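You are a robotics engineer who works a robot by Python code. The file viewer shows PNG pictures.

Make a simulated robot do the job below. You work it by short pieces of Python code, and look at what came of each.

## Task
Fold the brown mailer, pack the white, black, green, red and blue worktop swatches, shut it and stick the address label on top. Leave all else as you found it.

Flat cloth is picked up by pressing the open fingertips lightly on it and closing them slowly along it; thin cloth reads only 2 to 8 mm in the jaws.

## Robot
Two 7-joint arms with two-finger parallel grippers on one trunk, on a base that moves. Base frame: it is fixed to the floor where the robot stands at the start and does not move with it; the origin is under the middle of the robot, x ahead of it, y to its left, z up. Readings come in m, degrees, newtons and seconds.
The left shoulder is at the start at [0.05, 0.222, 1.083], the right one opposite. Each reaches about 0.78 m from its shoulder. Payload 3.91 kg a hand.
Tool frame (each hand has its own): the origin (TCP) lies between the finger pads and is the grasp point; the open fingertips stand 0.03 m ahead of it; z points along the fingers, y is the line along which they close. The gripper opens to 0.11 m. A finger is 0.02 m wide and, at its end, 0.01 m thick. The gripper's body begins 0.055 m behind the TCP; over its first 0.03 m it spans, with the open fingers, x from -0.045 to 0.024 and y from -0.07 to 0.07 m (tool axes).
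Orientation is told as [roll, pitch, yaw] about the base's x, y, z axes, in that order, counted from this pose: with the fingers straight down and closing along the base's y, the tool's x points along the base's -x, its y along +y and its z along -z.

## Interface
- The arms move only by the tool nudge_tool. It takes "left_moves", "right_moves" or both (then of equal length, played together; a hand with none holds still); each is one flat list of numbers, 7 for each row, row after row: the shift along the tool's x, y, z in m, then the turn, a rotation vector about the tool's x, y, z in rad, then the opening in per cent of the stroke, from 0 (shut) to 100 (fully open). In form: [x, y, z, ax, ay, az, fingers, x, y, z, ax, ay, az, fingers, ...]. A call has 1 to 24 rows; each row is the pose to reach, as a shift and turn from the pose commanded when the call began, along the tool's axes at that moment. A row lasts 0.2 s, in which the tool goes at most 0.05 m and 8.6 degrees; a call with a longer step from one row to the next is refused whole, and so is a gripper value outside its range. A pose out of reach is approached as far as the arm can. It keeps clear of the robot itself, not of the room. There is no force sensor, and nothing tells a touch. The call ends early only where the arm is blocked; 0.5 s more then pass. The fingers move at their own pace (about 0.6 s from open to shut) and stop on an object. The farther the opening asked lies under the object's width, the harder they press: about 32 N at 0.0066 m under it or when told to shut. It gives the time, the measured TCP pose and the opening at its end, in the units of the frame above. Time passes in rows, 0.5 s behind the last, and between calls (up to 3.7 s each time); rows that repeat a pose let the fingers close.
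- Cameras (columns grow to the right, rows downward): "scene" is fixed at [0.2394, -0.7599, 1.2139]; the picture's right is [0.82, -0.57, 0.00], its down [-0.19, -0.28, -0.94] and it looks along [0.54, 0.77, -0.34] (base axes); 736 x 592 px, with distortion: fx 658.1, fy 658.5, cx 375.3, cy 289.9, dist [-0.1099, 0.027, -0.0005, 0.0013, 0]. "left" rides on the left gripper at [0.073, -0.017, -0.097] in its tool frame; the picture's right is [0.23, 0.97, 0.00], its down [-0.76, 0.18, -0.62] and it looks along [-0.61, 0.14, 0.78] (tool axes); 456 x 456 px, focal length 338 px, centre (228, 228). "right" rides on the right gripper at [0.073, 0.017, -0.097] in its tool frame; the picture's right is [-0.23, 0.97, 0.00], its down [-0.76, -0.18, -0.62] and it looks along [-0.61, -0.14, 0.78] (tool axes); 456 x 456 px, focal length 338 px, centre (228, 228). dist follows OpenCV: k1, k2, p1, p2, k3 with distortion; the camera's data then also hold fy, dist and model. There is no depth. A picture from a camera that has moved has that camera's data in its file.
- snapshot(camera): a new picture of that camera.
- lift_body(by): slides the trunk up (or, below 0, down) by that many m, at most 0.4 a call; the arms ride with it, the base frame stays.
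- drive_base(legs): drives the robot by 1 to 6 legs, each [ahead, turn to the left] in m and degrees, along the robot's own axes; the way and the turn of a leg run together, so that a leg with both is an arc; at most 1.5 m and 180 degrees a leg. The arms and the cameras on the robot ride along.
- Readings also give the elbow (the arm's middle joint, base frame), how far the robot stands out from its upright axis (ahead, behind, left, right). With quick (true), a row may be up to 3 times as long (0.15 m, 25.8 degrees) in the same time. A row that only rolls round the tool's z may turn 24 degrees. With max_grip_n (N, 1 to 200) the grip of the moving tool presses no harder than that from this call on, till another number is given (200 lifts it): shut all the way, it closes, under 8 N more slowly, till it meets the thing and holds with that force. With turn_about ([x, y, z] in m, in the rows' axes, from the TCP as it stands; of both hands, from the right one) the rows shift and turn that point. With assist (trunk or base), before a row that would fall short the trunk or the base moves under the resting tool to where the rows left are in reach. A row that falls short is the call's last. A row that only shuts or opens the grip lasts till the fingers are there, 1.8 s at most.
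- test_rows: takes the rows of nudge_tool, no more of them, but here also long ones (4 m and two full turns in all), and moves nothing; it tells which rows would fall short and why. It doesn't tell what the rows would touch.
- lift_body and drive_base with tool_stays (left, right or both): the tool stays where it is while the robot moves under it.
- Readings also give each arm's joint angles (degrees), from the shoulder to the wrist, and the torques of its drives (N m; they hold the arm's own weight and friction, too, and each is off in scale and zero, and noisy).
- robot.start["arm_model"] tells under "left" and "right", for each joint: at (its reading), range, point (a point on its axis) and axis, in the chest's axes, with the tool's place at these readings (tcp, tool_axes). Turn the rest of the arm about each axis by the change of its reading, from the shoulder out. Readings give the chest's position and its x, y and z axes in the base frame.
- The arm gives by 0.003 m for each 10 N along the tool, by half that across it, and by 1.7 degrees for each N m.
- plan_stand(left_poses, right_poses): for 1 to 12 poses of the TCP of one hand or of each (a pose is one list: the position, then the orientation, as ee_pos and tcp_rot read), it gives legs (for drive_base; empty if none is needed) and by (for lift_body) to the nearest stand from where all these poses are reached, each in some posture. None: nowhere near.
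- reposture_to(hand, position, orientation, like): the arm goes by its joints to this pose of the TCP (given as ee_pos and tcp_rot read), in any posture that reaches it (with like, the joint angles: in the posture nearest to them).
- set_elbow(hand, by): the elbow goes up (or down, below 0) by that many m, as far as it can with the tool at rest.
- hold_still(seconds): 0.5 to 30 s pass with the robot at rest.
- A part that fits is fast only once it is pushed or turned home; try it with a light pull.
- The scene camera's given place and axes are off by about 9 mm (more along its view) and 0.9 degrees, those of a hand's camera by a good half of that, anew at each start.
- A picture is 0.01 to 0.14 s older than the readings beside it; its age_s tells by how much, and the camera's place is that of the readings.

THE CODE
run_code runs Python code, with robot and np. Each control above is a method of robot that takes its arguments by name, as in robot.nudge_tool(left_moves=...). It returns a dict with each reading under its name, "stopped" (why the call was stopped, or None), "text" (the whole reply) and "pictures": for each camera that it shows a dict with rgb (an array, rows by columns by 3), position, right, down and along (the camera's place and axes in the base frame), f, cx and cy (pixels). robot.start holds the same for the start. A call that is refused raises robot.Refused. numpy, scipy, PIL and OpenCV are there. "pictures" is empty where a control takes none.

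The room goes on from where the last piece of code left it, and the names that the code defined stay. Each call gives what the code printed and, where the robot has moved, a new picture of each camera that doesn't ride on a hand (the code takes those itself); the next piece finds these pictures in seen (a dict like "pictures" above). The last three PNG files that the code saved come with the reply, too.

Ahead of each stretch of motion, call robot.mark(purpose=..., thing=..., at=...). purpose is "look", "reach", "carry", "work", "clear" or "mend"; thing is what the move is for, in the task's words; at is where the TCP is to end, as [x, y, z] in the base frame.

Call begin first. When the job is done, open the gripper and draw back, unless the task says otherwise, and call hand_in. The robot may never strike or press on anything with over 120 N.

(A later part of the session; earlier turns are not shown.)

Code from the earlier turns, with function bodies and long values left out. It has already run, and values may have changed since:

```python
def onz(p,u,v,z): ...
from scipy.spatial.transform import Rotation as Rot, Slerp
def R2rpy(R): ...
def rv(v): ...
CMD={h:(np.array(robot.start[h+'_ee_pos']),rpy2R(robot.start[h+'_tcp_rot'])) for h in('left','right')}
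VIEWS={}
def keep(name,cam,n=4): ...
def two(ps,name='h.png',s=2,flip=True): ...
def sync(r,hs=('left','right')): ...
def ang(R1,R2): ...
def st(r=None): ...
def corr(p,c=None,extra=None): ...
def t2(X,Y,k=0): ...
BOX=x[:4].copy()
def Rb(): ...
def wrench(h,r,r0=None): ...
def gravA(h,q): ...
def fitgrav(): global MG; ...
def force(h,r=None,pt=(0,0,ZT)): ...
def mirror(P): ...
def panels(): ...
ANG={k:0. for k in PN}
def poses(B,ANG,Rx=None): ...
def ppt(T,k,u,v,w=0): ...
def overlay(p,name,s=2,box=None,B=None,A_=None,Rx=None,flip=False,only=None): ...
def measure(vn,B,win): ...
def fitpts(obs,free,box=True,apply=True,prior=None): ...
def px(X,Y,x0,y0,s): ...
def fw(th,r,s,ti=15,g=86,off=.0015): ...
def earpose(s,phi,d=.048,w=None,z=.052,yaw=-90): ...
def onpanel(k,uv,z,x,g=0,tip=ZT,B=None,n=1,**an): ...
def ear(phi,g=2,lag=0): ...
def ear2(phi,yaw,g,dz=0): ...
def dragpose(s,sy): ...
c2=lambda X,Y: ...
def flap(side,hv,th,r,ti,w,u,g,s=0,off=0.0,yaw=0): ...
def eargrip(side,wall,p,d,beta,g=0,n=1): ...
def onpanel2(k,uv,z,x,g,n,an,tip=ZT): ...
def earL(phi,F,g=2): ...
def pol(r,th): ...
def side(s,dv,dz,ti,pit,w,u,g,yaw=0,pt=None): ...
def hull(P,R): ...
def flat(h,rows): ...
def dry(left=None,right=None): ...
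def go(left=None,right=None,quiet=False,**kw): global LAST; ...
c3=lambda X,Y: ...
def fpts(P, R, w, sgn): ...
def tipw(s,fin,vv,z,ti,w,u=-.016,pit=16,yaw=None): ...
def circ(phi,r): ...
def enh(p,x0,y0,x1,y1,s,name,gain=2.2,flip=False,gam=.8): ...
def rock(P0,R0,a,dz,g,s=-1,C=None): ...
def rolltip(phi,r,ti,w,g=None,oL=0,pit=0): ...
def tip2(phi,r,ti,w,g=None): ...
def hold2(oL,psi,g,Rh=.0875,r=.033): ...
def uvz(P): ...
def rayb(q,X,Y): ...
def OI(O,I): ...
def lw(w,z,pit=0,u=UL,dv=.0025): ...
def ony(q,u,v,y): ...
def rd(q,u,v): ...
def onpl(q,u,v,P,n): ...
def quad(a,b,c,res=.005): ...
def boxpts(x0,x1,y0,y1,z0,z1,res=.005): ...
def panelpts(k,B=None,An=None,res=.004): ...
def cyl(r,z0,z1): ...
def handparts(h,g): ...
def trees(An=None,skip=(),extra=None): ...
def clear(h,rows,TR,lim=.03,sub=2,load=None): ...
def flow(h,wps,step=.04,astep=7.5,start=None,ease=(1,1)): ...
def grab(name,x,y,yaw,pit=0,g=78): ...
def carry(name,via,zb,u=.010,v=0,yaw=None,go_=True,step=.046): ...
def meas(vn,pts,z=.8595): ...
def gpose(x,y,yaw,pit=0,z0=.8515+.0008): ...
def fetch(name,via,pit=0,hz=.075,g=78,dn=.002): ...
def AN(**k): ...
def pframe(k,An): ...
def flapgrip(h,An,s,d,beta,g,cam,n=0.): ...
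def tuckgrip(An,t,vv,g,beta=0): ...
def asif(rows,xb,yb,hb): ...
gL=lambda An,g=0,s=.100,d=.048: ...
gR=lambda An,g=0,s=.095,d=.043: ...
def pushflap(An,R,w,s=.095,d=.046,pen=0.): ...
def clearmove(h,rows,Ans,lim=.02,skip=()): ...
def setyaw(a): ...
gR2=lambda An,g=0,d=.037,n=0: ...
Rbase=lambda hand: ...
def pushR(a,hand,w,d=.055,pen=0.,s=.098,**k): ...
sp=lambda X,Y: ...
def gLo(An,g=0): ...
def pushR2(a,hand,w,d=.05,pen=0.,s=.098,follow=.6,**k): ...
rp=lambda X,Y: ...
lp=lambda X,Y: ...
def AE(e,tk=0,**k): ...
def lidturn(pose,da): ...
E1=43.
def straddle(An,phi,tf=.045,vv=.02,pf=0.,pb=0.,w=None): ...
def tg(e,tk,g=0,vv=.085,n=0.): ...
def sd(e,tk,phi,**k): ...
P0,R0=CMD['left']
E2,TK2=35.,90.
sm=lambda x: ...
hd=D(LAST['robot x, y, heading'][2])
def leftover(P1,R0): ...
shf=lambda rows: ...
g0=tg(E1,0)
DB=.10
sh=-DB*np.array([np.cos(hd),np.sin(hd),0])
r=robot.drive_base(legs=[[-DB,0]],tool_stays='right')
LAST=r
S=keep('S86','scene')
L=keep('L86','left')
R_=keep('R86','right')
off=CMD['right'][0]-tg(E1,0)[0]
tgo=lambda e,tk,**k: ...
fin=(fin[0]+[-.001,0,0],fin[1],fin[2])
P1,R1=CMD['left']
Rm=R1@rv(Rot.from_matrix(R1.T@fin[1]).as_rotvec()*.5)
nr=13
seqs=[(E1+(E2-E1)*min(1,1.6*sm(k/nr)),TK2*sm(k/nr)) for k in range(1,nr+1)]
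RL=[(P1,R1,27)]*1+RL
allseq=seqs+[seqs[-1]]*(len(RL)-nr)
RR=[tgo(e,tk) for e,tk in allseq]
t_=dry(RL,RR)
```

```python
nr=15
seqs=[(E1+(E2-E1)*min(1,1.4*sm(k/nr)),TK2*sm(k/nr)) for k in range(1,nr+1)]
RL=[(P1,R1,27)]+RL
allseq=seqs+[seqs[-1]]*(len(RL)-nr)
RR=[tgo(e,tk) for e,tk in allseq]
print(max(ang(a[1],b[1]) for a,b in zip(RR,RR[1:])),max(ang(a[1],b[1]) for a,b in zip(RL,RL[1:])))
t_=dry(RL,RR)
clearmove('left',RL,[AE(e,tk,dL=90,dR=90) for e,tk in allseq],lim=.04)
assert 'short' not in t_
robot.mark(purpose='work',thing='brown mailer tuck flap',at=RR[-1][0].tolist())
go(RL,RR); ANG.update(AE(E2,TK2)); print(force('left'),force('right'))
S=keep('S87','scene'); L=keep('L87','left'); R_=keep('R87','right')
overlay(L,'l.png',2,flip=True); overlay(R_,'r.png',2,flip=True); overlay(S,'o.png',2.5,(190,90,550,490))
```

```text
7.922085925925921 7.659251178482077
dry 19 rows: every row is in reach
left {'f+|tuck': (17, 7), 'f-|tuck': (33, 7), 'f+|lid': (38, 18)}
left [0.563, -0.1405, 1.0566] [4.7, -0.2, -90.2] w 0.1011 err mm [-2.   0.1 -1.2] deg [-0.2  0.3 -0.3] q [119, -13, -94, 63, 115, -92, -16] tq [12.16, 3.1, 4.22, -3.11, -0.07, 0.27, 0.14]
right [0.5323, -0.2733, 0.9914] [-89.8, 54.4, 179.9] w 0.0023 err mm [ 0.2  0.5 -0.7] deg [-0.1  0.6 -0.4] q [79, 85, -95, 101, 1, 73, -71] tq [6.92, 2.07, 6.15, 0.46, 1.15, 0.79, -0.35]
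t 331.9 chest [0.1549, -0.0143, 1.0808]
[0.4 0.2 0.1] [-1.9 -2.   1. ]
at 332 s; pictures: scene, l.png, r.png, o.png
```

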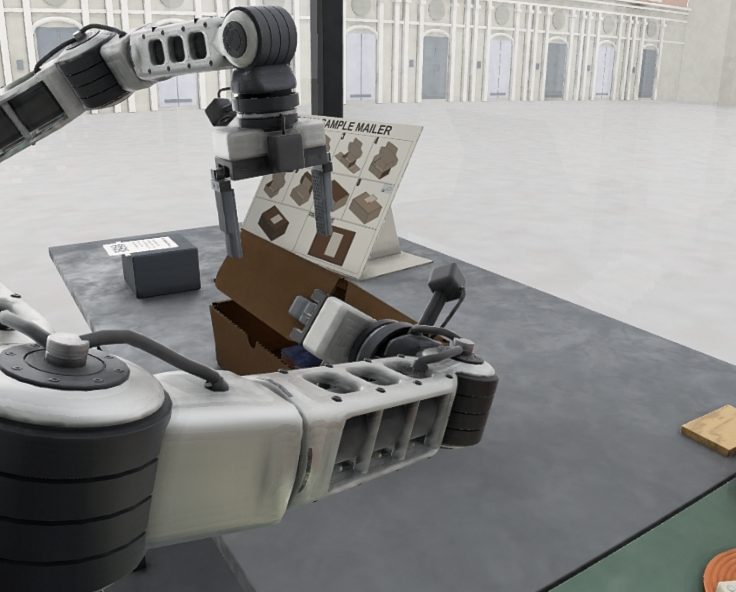

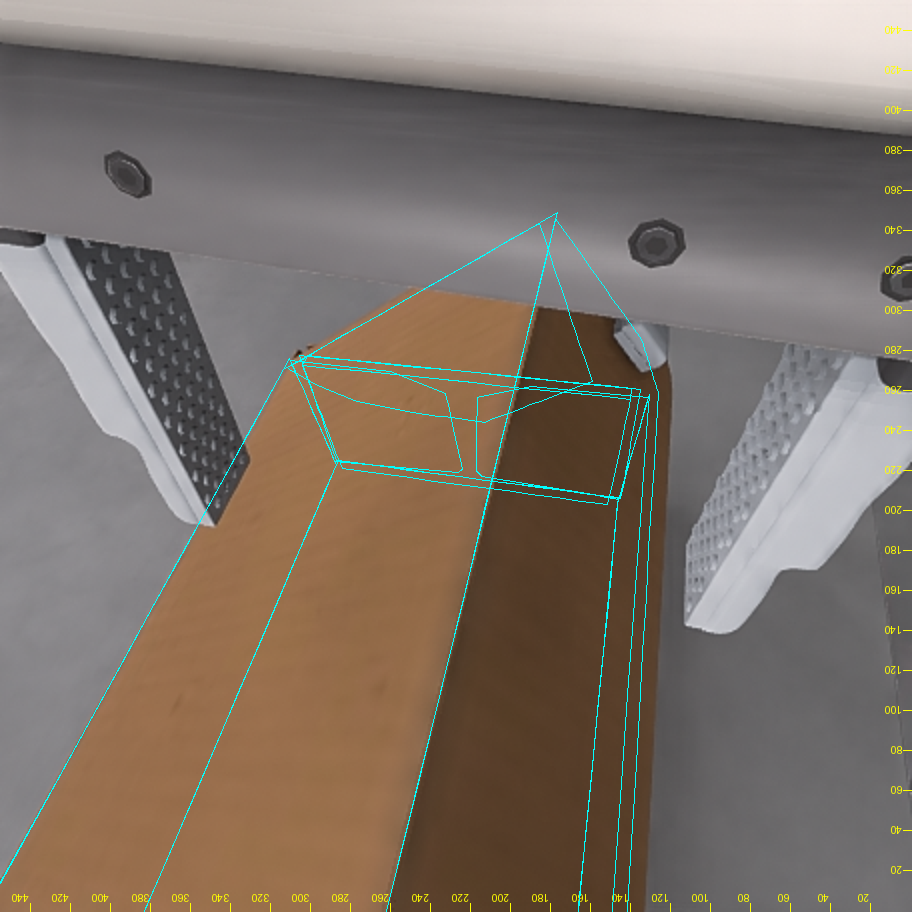

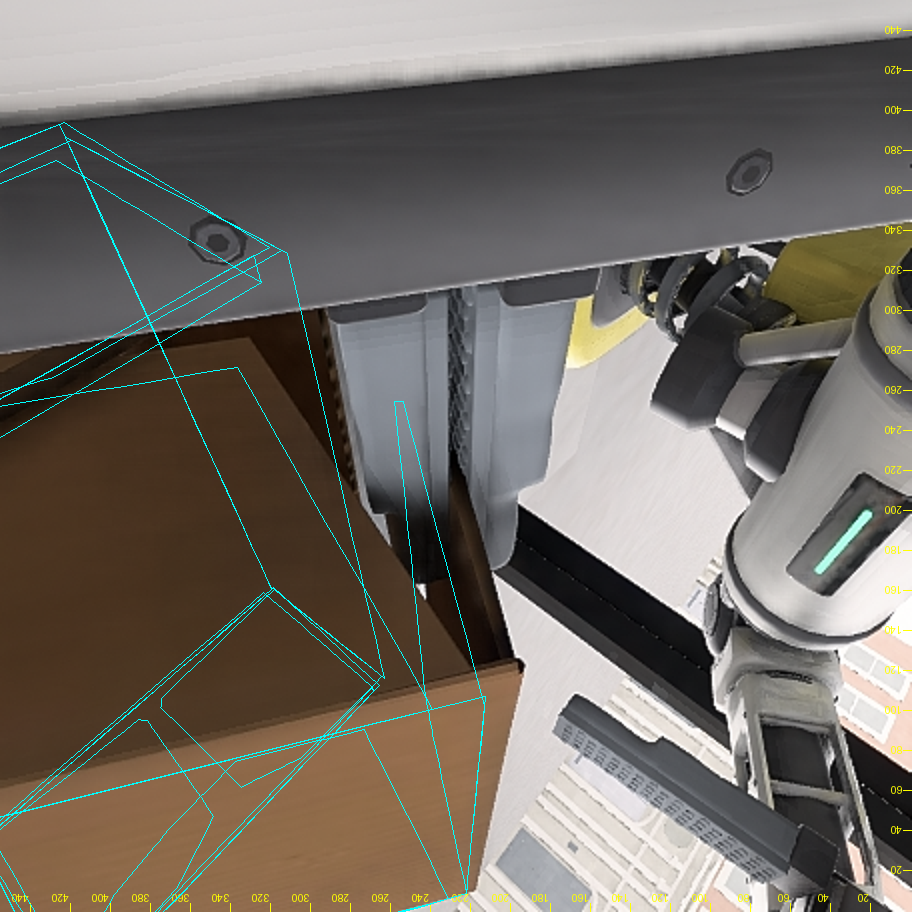

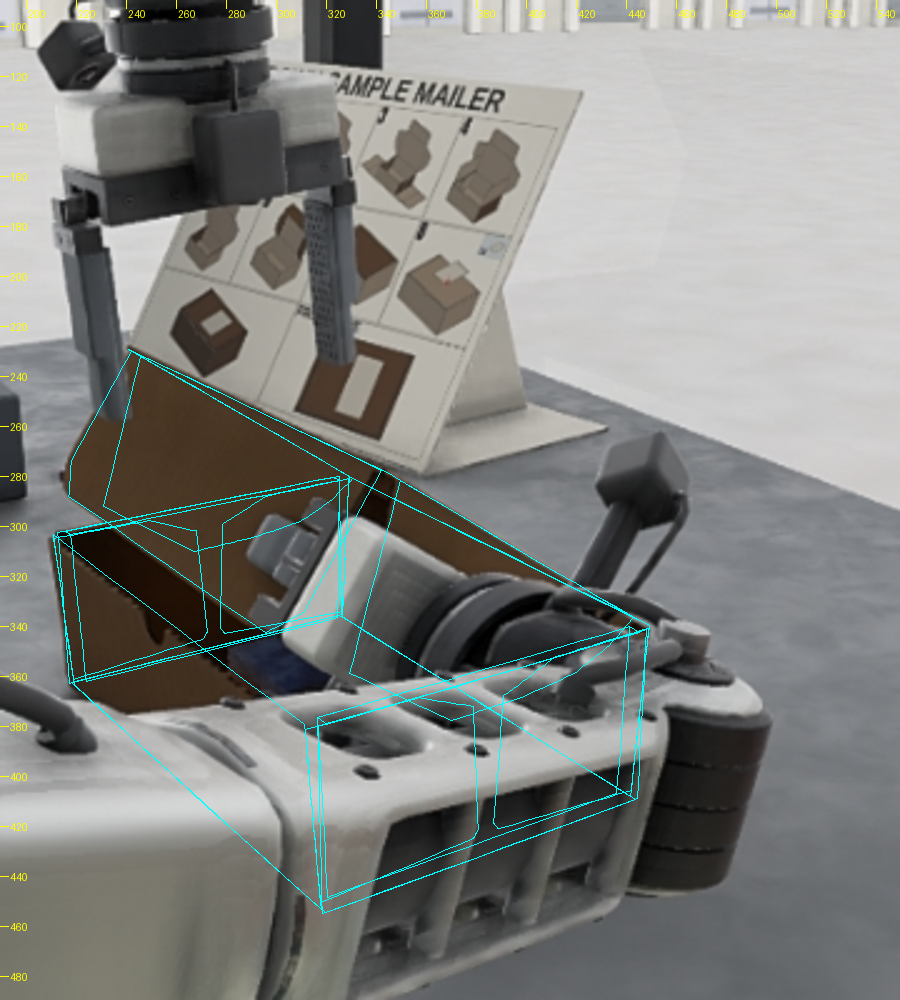

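```python
enh(VIEWS['S87'],195,215,375,385,5.5,'s.png',gain=1.8)
obs=[('S87','lid',(.3234,.1162,-.003),sp(130,347)),('S87','F',(-.1639,.124,-.003),sp(52,537)),('S87','base',(-.0807,.1272,-.0015),sp(72,682)),('R87','lid',(.3244,-.1198,-.003),t2(523,667)),
('L87','oR',(.082,-.2097,-.003),t2(293,352)),('S86','base',(-.0807,-.130,-.0015),sp(317,914)),('S86','base',(.0807,-.130,-.0015),sp(642,806)),('R87','dR',(.293,-.1903,-.003),t2(250,338))]
fitpts(obs,['lid','B','F'],apply=False)
def tipgap(e,tk):
    T=poses(BOX,AE(e,tk)); a=ppt(T,'tuck',.397,0,-.003)+.002*T['lid'][0][:,0]; b=ppt(T,'F',-.1639,0,0); return ((a-b)@Rb())[[0,2]].round(4)
for e,tk in[(35,90),(33,98),(31,104),(29,107),(27,107),(25,106),(22,103),(20,100),(20,95),(15,90),(5,88),(0,86)]: print(e,tk,tipgap(e,tk))
```

```text
{'lid': np.float64(57.4), 'B': np.float64(88.6), 'F': np.float64(86.6)} [ 0.6061 -0.1607  0.8545 -0.0047] yaw -0.27 res [-3.   0.1 -0.2 -0.7  1.5  0.8 -0.1  0.1 -4.4  0.9  5.   1.8 -0.4 -0.3  0.1 -1.5]
35 90 [-0.005  0.031]
33 98 [0.003  0.0193]
31 104 [0.0097 0.0104]
29 107 [0.0132 0.0037]
27 107 [ 0.0132 -0.0019]
25 106 [ 0.012  -0.0072]
22 103 [ 0.0087 -0.0149]
20 100 [ 0.0054 -0.0198]
20 95 [-0.001  -0.0181]
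15 90 [-0.0052 -0.0315]
5 88 [ 0.0002 -0.0614]
0 86 [ 0.0035 -0.0759]
at 332 s; pictures: s.png
```

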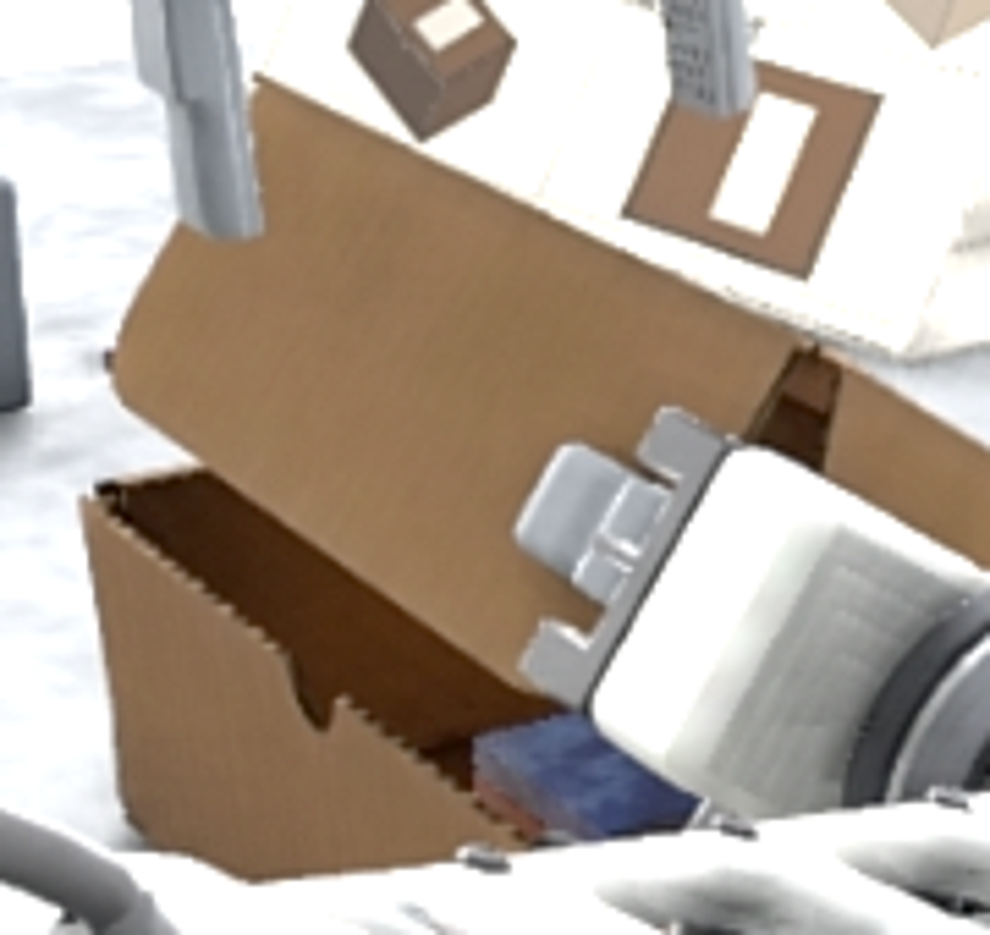

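```python
fitpts(obs,['lid','B','F'],apply=True)
E2=180-ANG['B']-ANG['lid']; print(E2)
def sd(e,tk,phi,**k):
    An=AE(e,tk); T=poses(BOX,An); p=straddle(An,phi,**k); return (p[0]+.001*T['lid'][0][:,0],p[1],p[2])
hold=sd(E2+.3,89,5,pf=0.0003,pb=0.0003); print(hold[0],hold[2],straddle.sb)
RL=[(hold[0]+[0,0,.016],hold[1],88),(hold[0]+[0,0,.005],hold[1],80),hold,hold]
Pr,Rr=CMD['right']; T=poses(BOX,ANG); nout=-T['tuck'][0][:,2]
RRa=[(Pr+nout*.0035,Rr,11),(Pr+nout*.0035,Rr,11)]
RRb=[(Pr+nout*.004+[0,-d,0],Rr,g) for d,g in((.012,11),(.04,11),(.065,8),(.075,5))]
assert 'short' not in dry(RL+[hold]*6,[(Pr,Rr,0)]*4+RRa+RRb)
robot.mark(purpose='reach',thing='brown mailer lid',at=hold[0].tolist())
go(RL,None); print(force('left'),force('right'))
L=keep('L88','left',2); R_=keep('R88','right',2); two([L,R_]); S=keep('S88','scene',2); enh(S,195,185,395,385,5,'s.png',gain=1.6)
```

```text
{'lid': np.float64(57.4), 'B': np.float64(88.6), 'F': np.float64(86.6)} [ 0.6061 -0.1607  0.8545 -0.0047] yaw -0.27 res [-3.   0.1 -0.2 -0.7  1.5  0.8 -0.1  0.1 -4.4  0.9  5.   1.8 -0.4 -0.3  0.1 -1.5]
33.97172841303671
[ 0.5642 -0.1405  1.0216] 69.12970771519224 0.10327205342150986
dry 10 rows: every row is in reach
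left [0.563, -0.14, 1.0232] [5.3, -0.3, -90.2] w 0.0762 err mm [-1.2  0.5  1.6] deg [-0.3 -0.3  0.1] q [116, -12, -96, 68, 112, -88, -14] tq [10.24, 2.02, 3.02, -1.81, 0.35, 0.21, 0.21]
right [0.5315, -0.2733, 0.9907] [-89.8, 54.4, 180.1] w 0.0023 err mm [-0.6  0.5 -1.4] deg [-0.1  0.6 -0.2] q [78, 85, -95, 101, 1, 73, -71] tq [7.48, 2.53, 7.27, 0.71, 1.66, 0.75, -0.41]
t 332.9 chest [0.1546, -0.0143, 1.0809]
[-0.8  0.3 -5.9] [-1.1 -1.6  3.4]
at 333 s; pictures: scene, h.png, s.png
```

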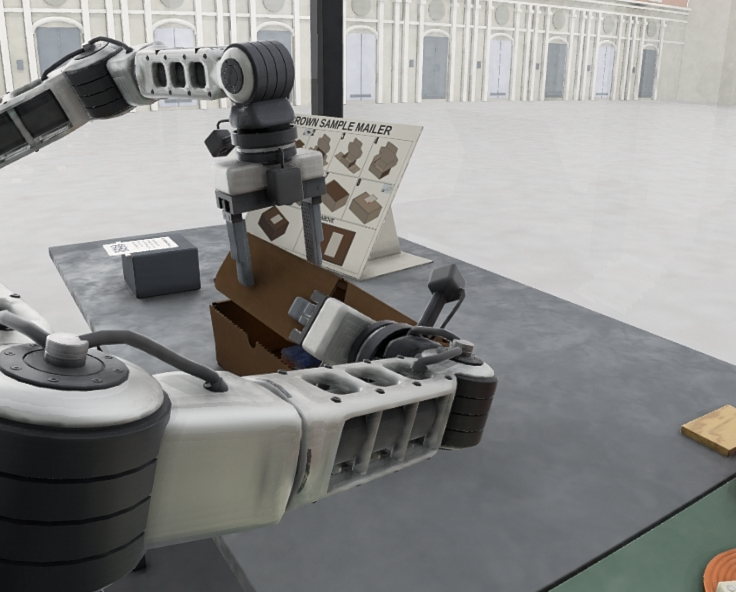

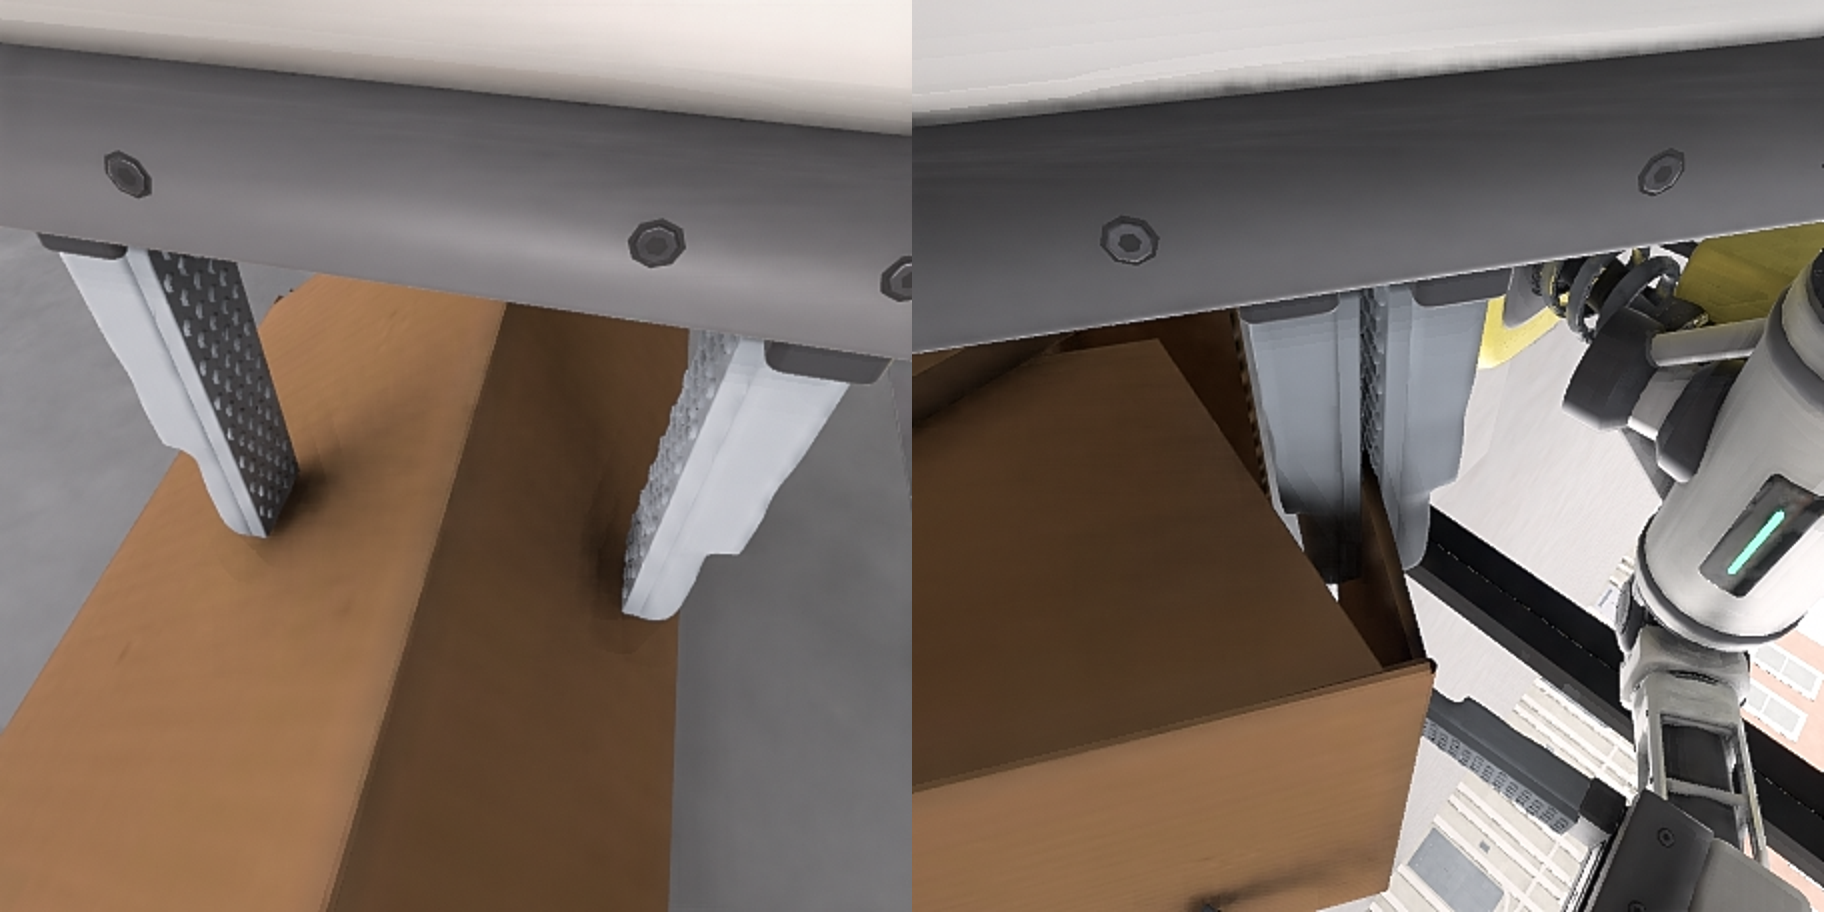

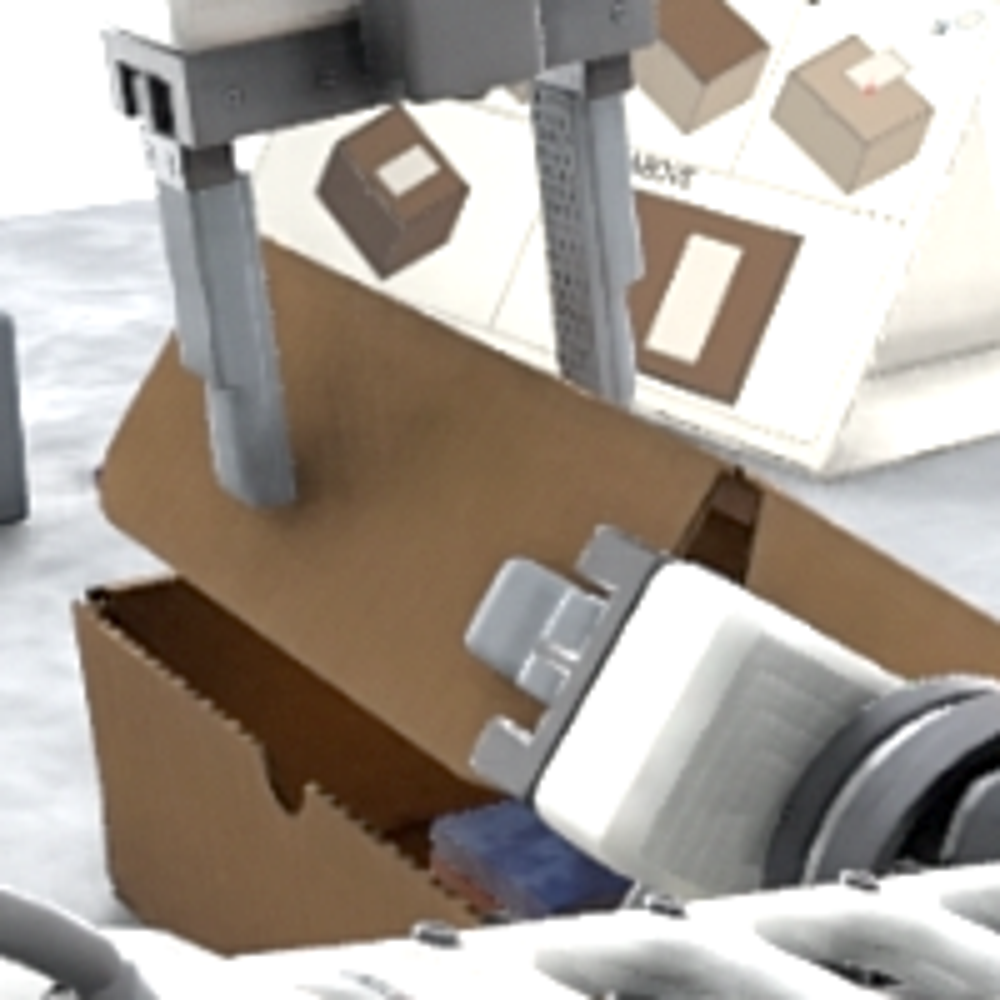

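```python
robot.mark(purpose='clear',thing='brown mailer tuck flap',at=RRb[-1][0].tolist())
go(None,RRa[:1]+RRb,quiet=True)
st(); print(force('left'),force('right'))
S=keep('S89','scene',3); overlay(S,'o.png',2.5,(190,90,550,490)); L=keep('L89','left',2); R_=keep('R89','right',2); two([L,R_])
def phi_for(e,tk,sb):
    from scipy.optimize import brentq
    def f(p): sd(e,tk,p,pf=.0003,pb=.0003); return straddle.sb-sb
    return brentq(f,-10,45)
SB=.1033
def sd2(e,tk,**k): return sd(e,tk,phi_for(e,tk,SB),pf=.0003,pb=.0003,**k)
for e,tk in[(34,92),(33,98),(32,103),(30.5,106),(28,106),(25,106),(22,104),(20,101)]:
    p=sd2(e,tk); print(e,tk,p[0].round(4),R2rpy(p[1]).round(1),round(p[2],1),tipgap(e,tk))
```

```text
left [0.5607, -0.1419, 1.0223] [4.7, -0.4, -90.3] w 0.0764 err mm [-3.5 -1.4  0.7] deg [-0.4  0.3 -0. ] q [115, -12, -95, 68, 112, -88, -14] tq [11.25, 3.77, 2.46, -3.3, -0.65, -0.14, 0.12]
right [0.5286, -0.3511, 0.9956] [-89.9, 55.1, -179.8] w 0.0048 err mm [-0.2 -2.3  1.3] deg [-0.1 -0.1  0. ] q [77, 88, -93, 88, 0, 88, -71] tq [5.78, 2.73, 5.74, 0.67, 1.0, 0.48, -0.19]
t 334.6 chest [0.1543, -0.0146, 1.0808]
[ 3.1  2.6 -3.7] [-1.   0.4 -0.3]
34 92 [ 0.5641 -0.1405  1.0202] [  6.5   0.  -90.3] 67.6 [-0.0071  0.0265]
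33 98 [ 0.5634 -0.1405  1.0166] [ 10.    0.  -90.3] 64.3 [-0.0007  0.0195]
32 103 [ 0.5628 -0.1405  1.0133] [ 13.    0.  -90.3] 61.5 [0.005  0.0139]
30.5 106 [ 0.5614 -0.1404  1.0094] [ 15.6   0.  -90.3] 59.7 [0.0084 0.0083]
28 106 [ 0.5583 -0.1404  1.0038] [ 18.1   0.  -90.3] 59.7 [0.0082 0.0014]
25 106 [ 0.5549 -0.1404  0.9969] [ 21.1   0.  -90.3] 59.7 [ 0.0083 -0.007 ]
22 104 [ 0.5515 -0.1404  0.9901] [ 23.3   0.  -90.3] 60.9 [ 0.0063 -0.015 ]
20 101 [ 0.549  -0.1404  0.9857] [ 24.2   0.  -90.3] 62.6 [ 0.003  -0.0199]
at 335 s; pictures: scene, o.png, h.png
```

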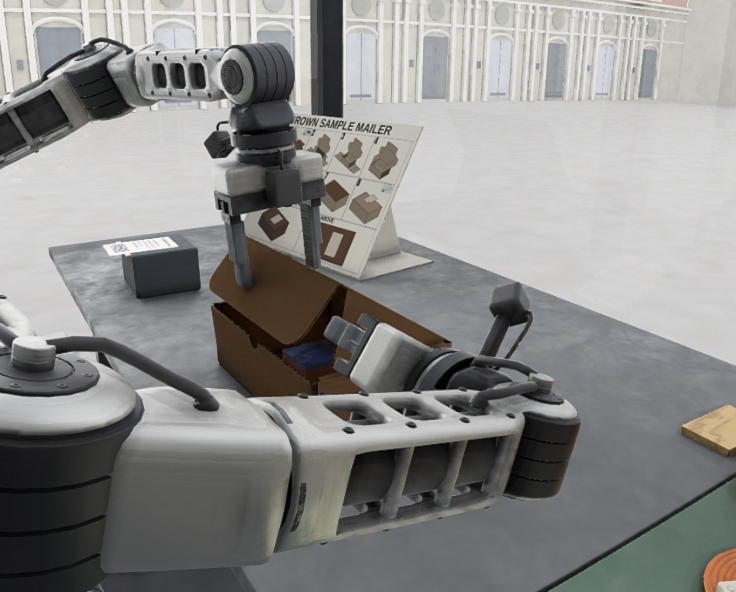

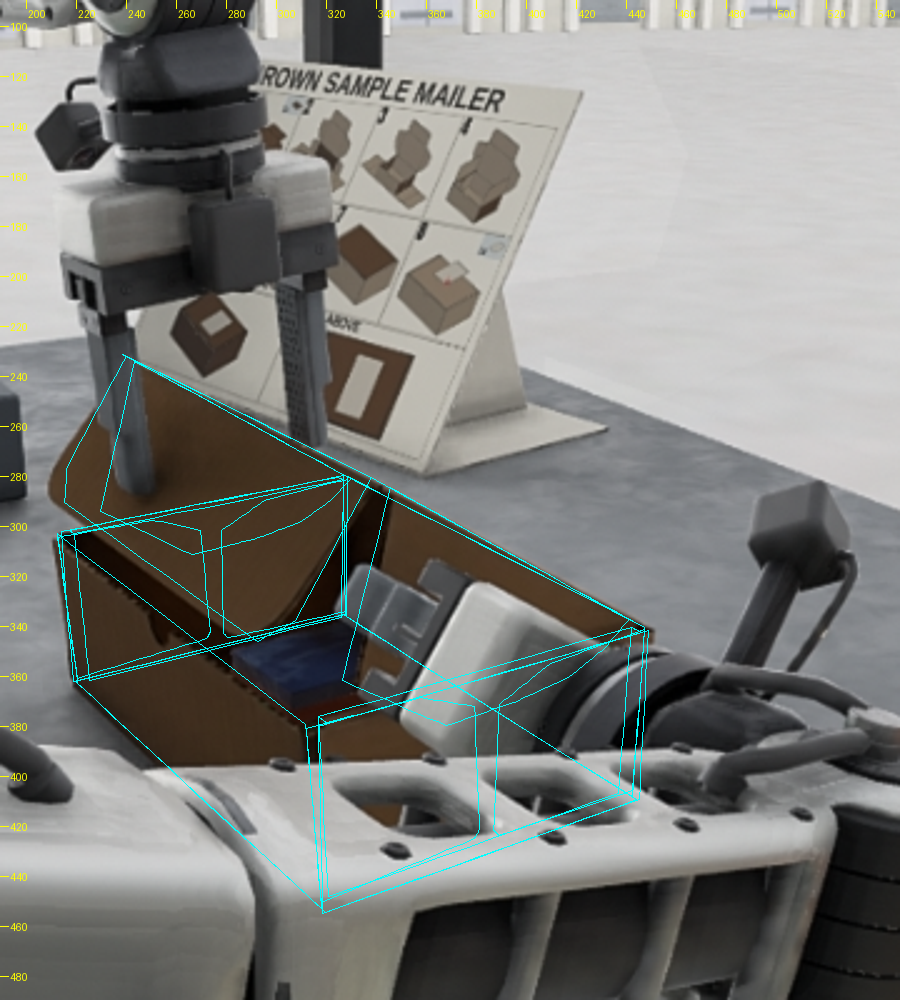

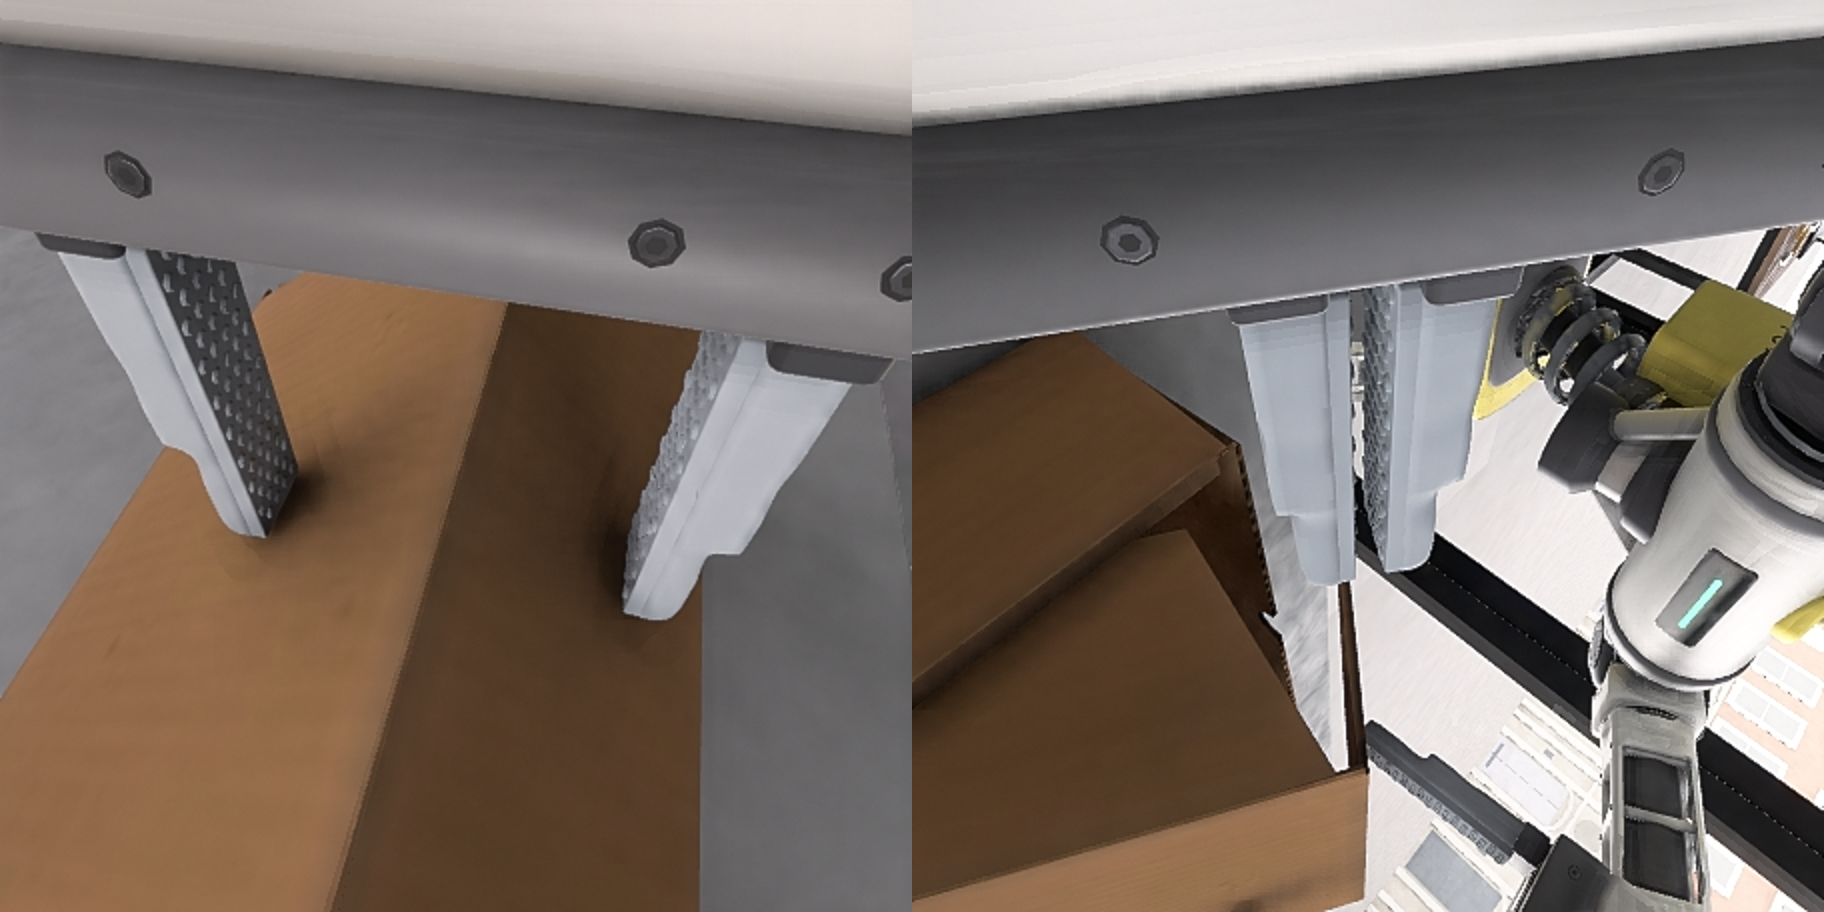

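```python
seq=[(34,93),(33.5,98),(33,103),(32,107.5),(31,110.5),(30.5,111.5)]
RL=[sd2(e,tk) for e,tk in seq]
assert 'short' not in dry(RL)
robot.mark(purpose='work',thing='brown mailer tuck flap',at=RL[-1][0].tolist())
go(RL,None); print(force('left'),force('right'))
ANG.update(AE(30.5,106))
S=keep('S90','scene',3); overlay(S,'o.png',4,(190,190,470,470)); L=keep('L90','left',2); R_=keep('R90','right',3); overlay(L,'l.png',2,flip=True); overlay(R_,'r.png',2,flip=True,only=['F','lid','tuck','oR'])
```

```text
dry 6 rows: every row is in reach
left [0.5603, -0.1408, 1.0102] [17.1, -0.2, -90.5] w 0.0633 err mm [-2.2 -0.3  1.7] deg [-0.2  0.6 -0.2] q [119, -10, -100, 79, 104, -80, -4] tq [11.23, 3.12, 3.28, -4.18, -0.89, 0.14, 0.22]
right [0.5286, -0.3497, 0.9951] [-89.9, 55.1, -179.8] w 0.0048 err mm [-0.2 -0.9  0.8] deg [-0.1 -0.1  0. ] q [77, 87, -93, 88, 0, 88, -70] tq [5.93, 1.91, 5.62, 0.24, 1.06, 0.39, -0.17]
t 336.3 chest [0.1564, -0.0147, 1.0796]
[ 3.8  0.6 -2.2] [-0.3  0.2 -0.3]
at 336 s; pictures: scene, o.png, l.png, r.png
```

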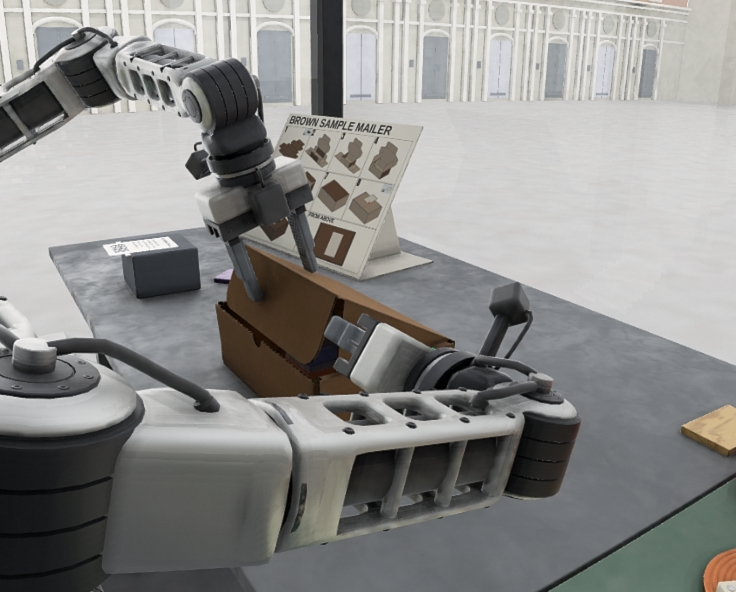

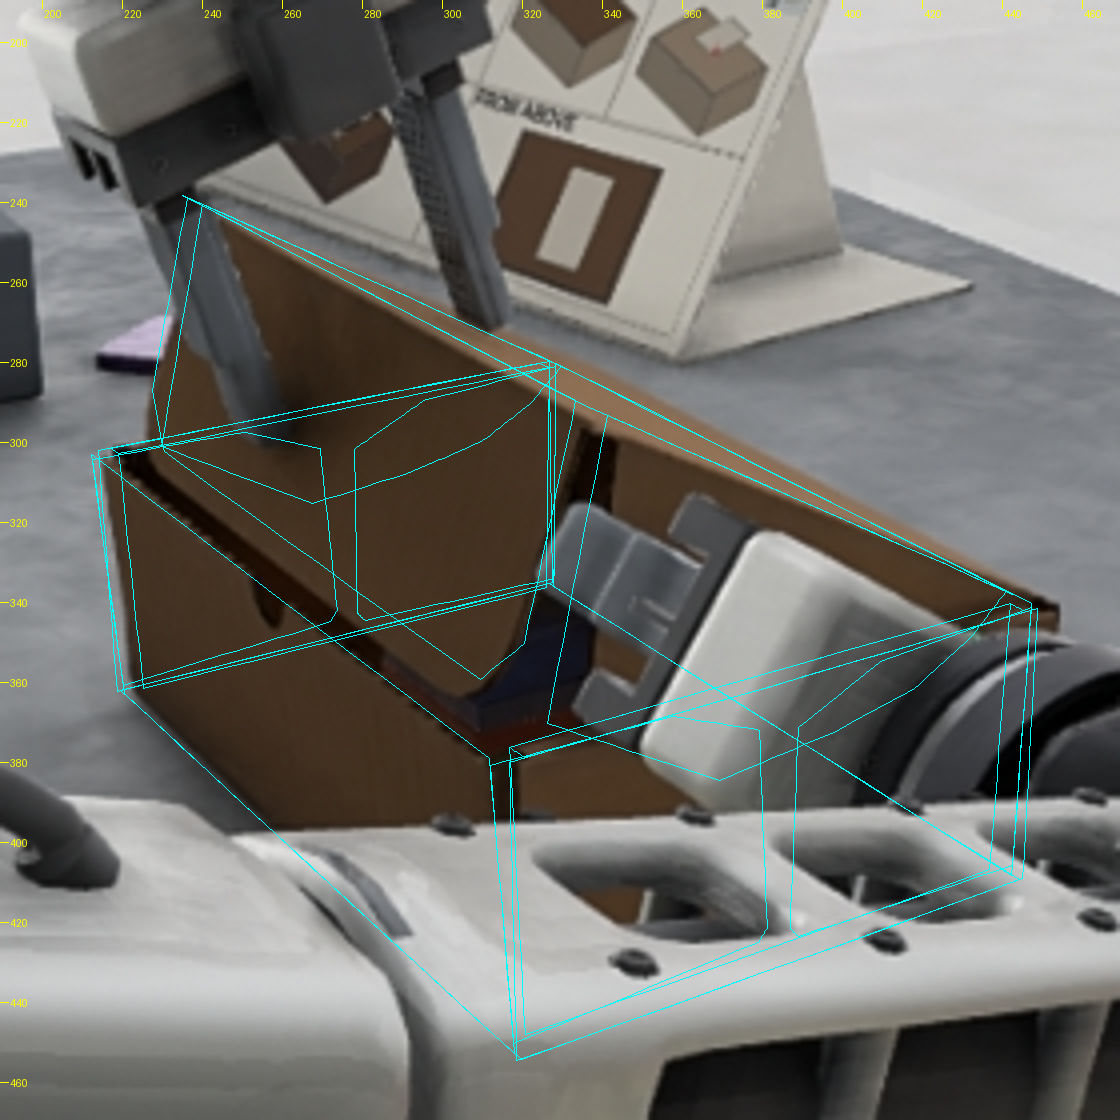

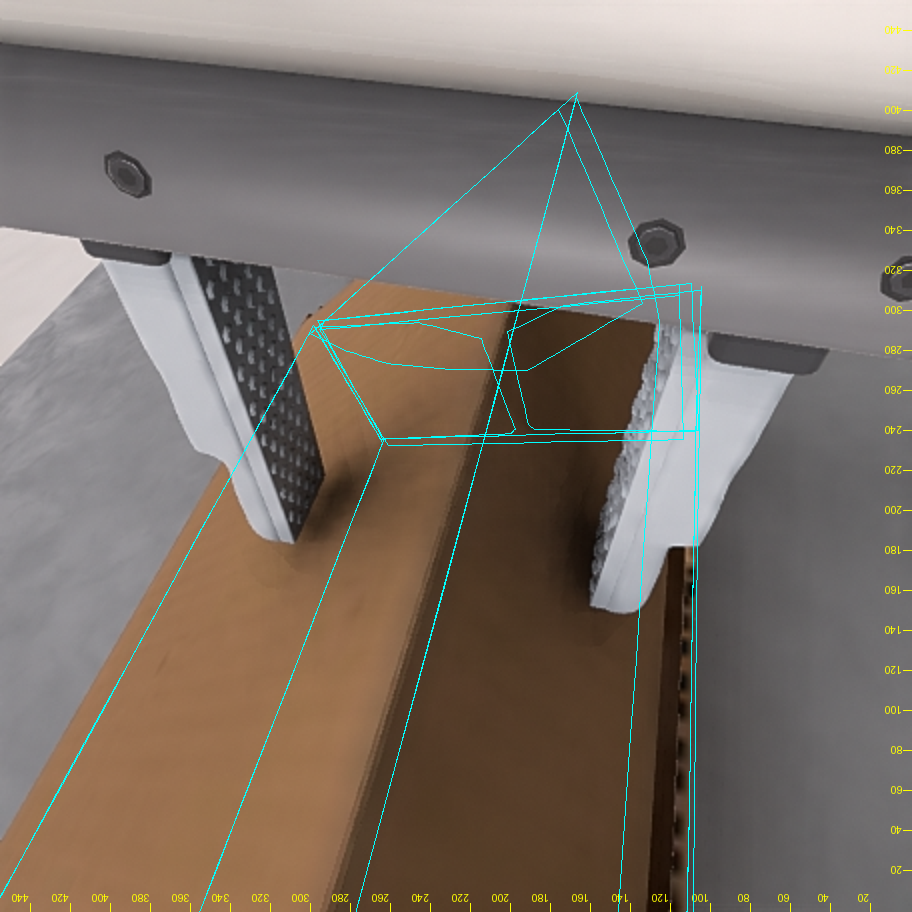

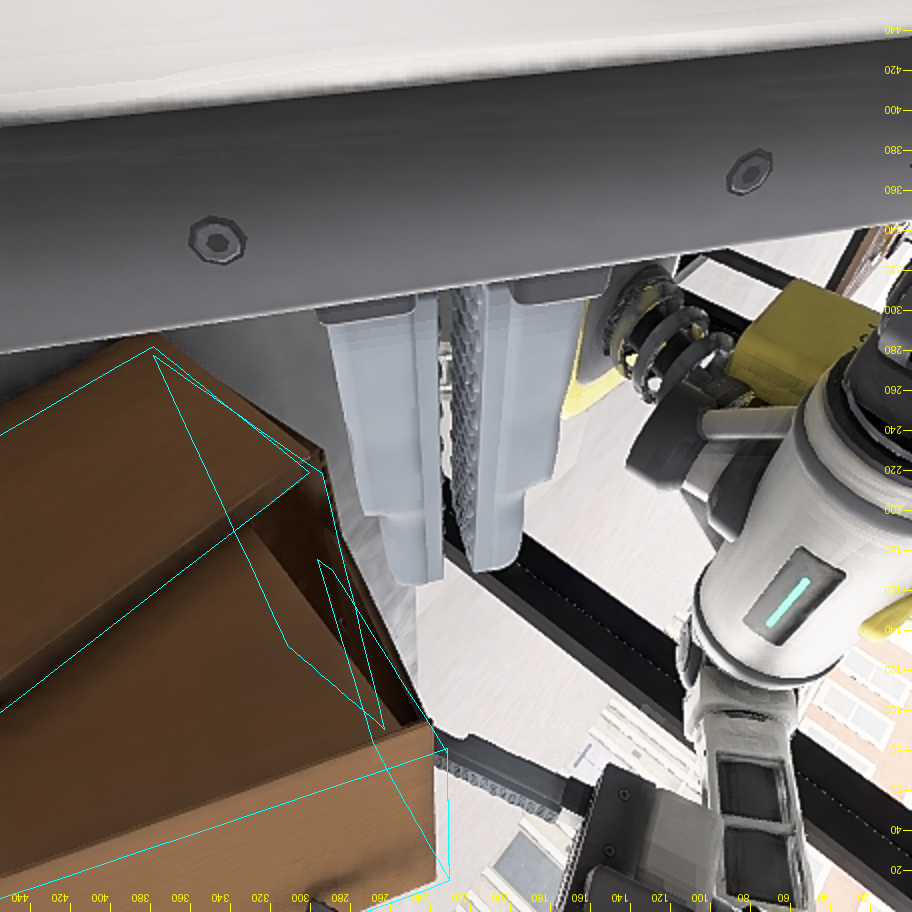

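```python
enh(VIEWS['L90'],80,0,200,220,5,'l.png',gain=3,flip=True)
enh(VIEWS['R90'],220,60,340,260,5,'r.png',gain=3.5,flip=True)
enh(VIEWS['S90'],205,280,345,400,8,'s.png',gain=2.4)
q=corr(VIEWS['L90']); print(q['position'])
for X,Y in[(668,560),(658,750),(650,900)]: print('tip',onz(q,*t2(X,Y),.9435).round(4))
for X,Y in[(685,560),(677,750),(670,900)]: print('wall in',onz(q,*t2(X,Y),.937).round(4))
for X,Y in[(697,560),(691,750),(685,900)]: print('wall out',onz(q,*t2(X,Y),.937).round(4))
```

```text
[ 0.5144 -0.0646  1.0985]
tip [ 0.5273 -0.1611  0.9435]
tip [ 0.5278 -0.1138  0.9435]
tip [ 0.5282 -0.0862  0.9435]
wall in [ 0.5236 -0.1653  0.937 ]
wall in [ 0.5244 -0.1164  0.937 ]
wall in [ 0.525  -0.0878  0.937 ]
wall out [ 0.5206 -0.1655  0.937 ]
wall out [ 0.5215 -0.1168  0.937 ]
wall out [ 0.5223 -0.0883  0.937 ]
at 336 s; pictures: l.png, r.png, s.png
```

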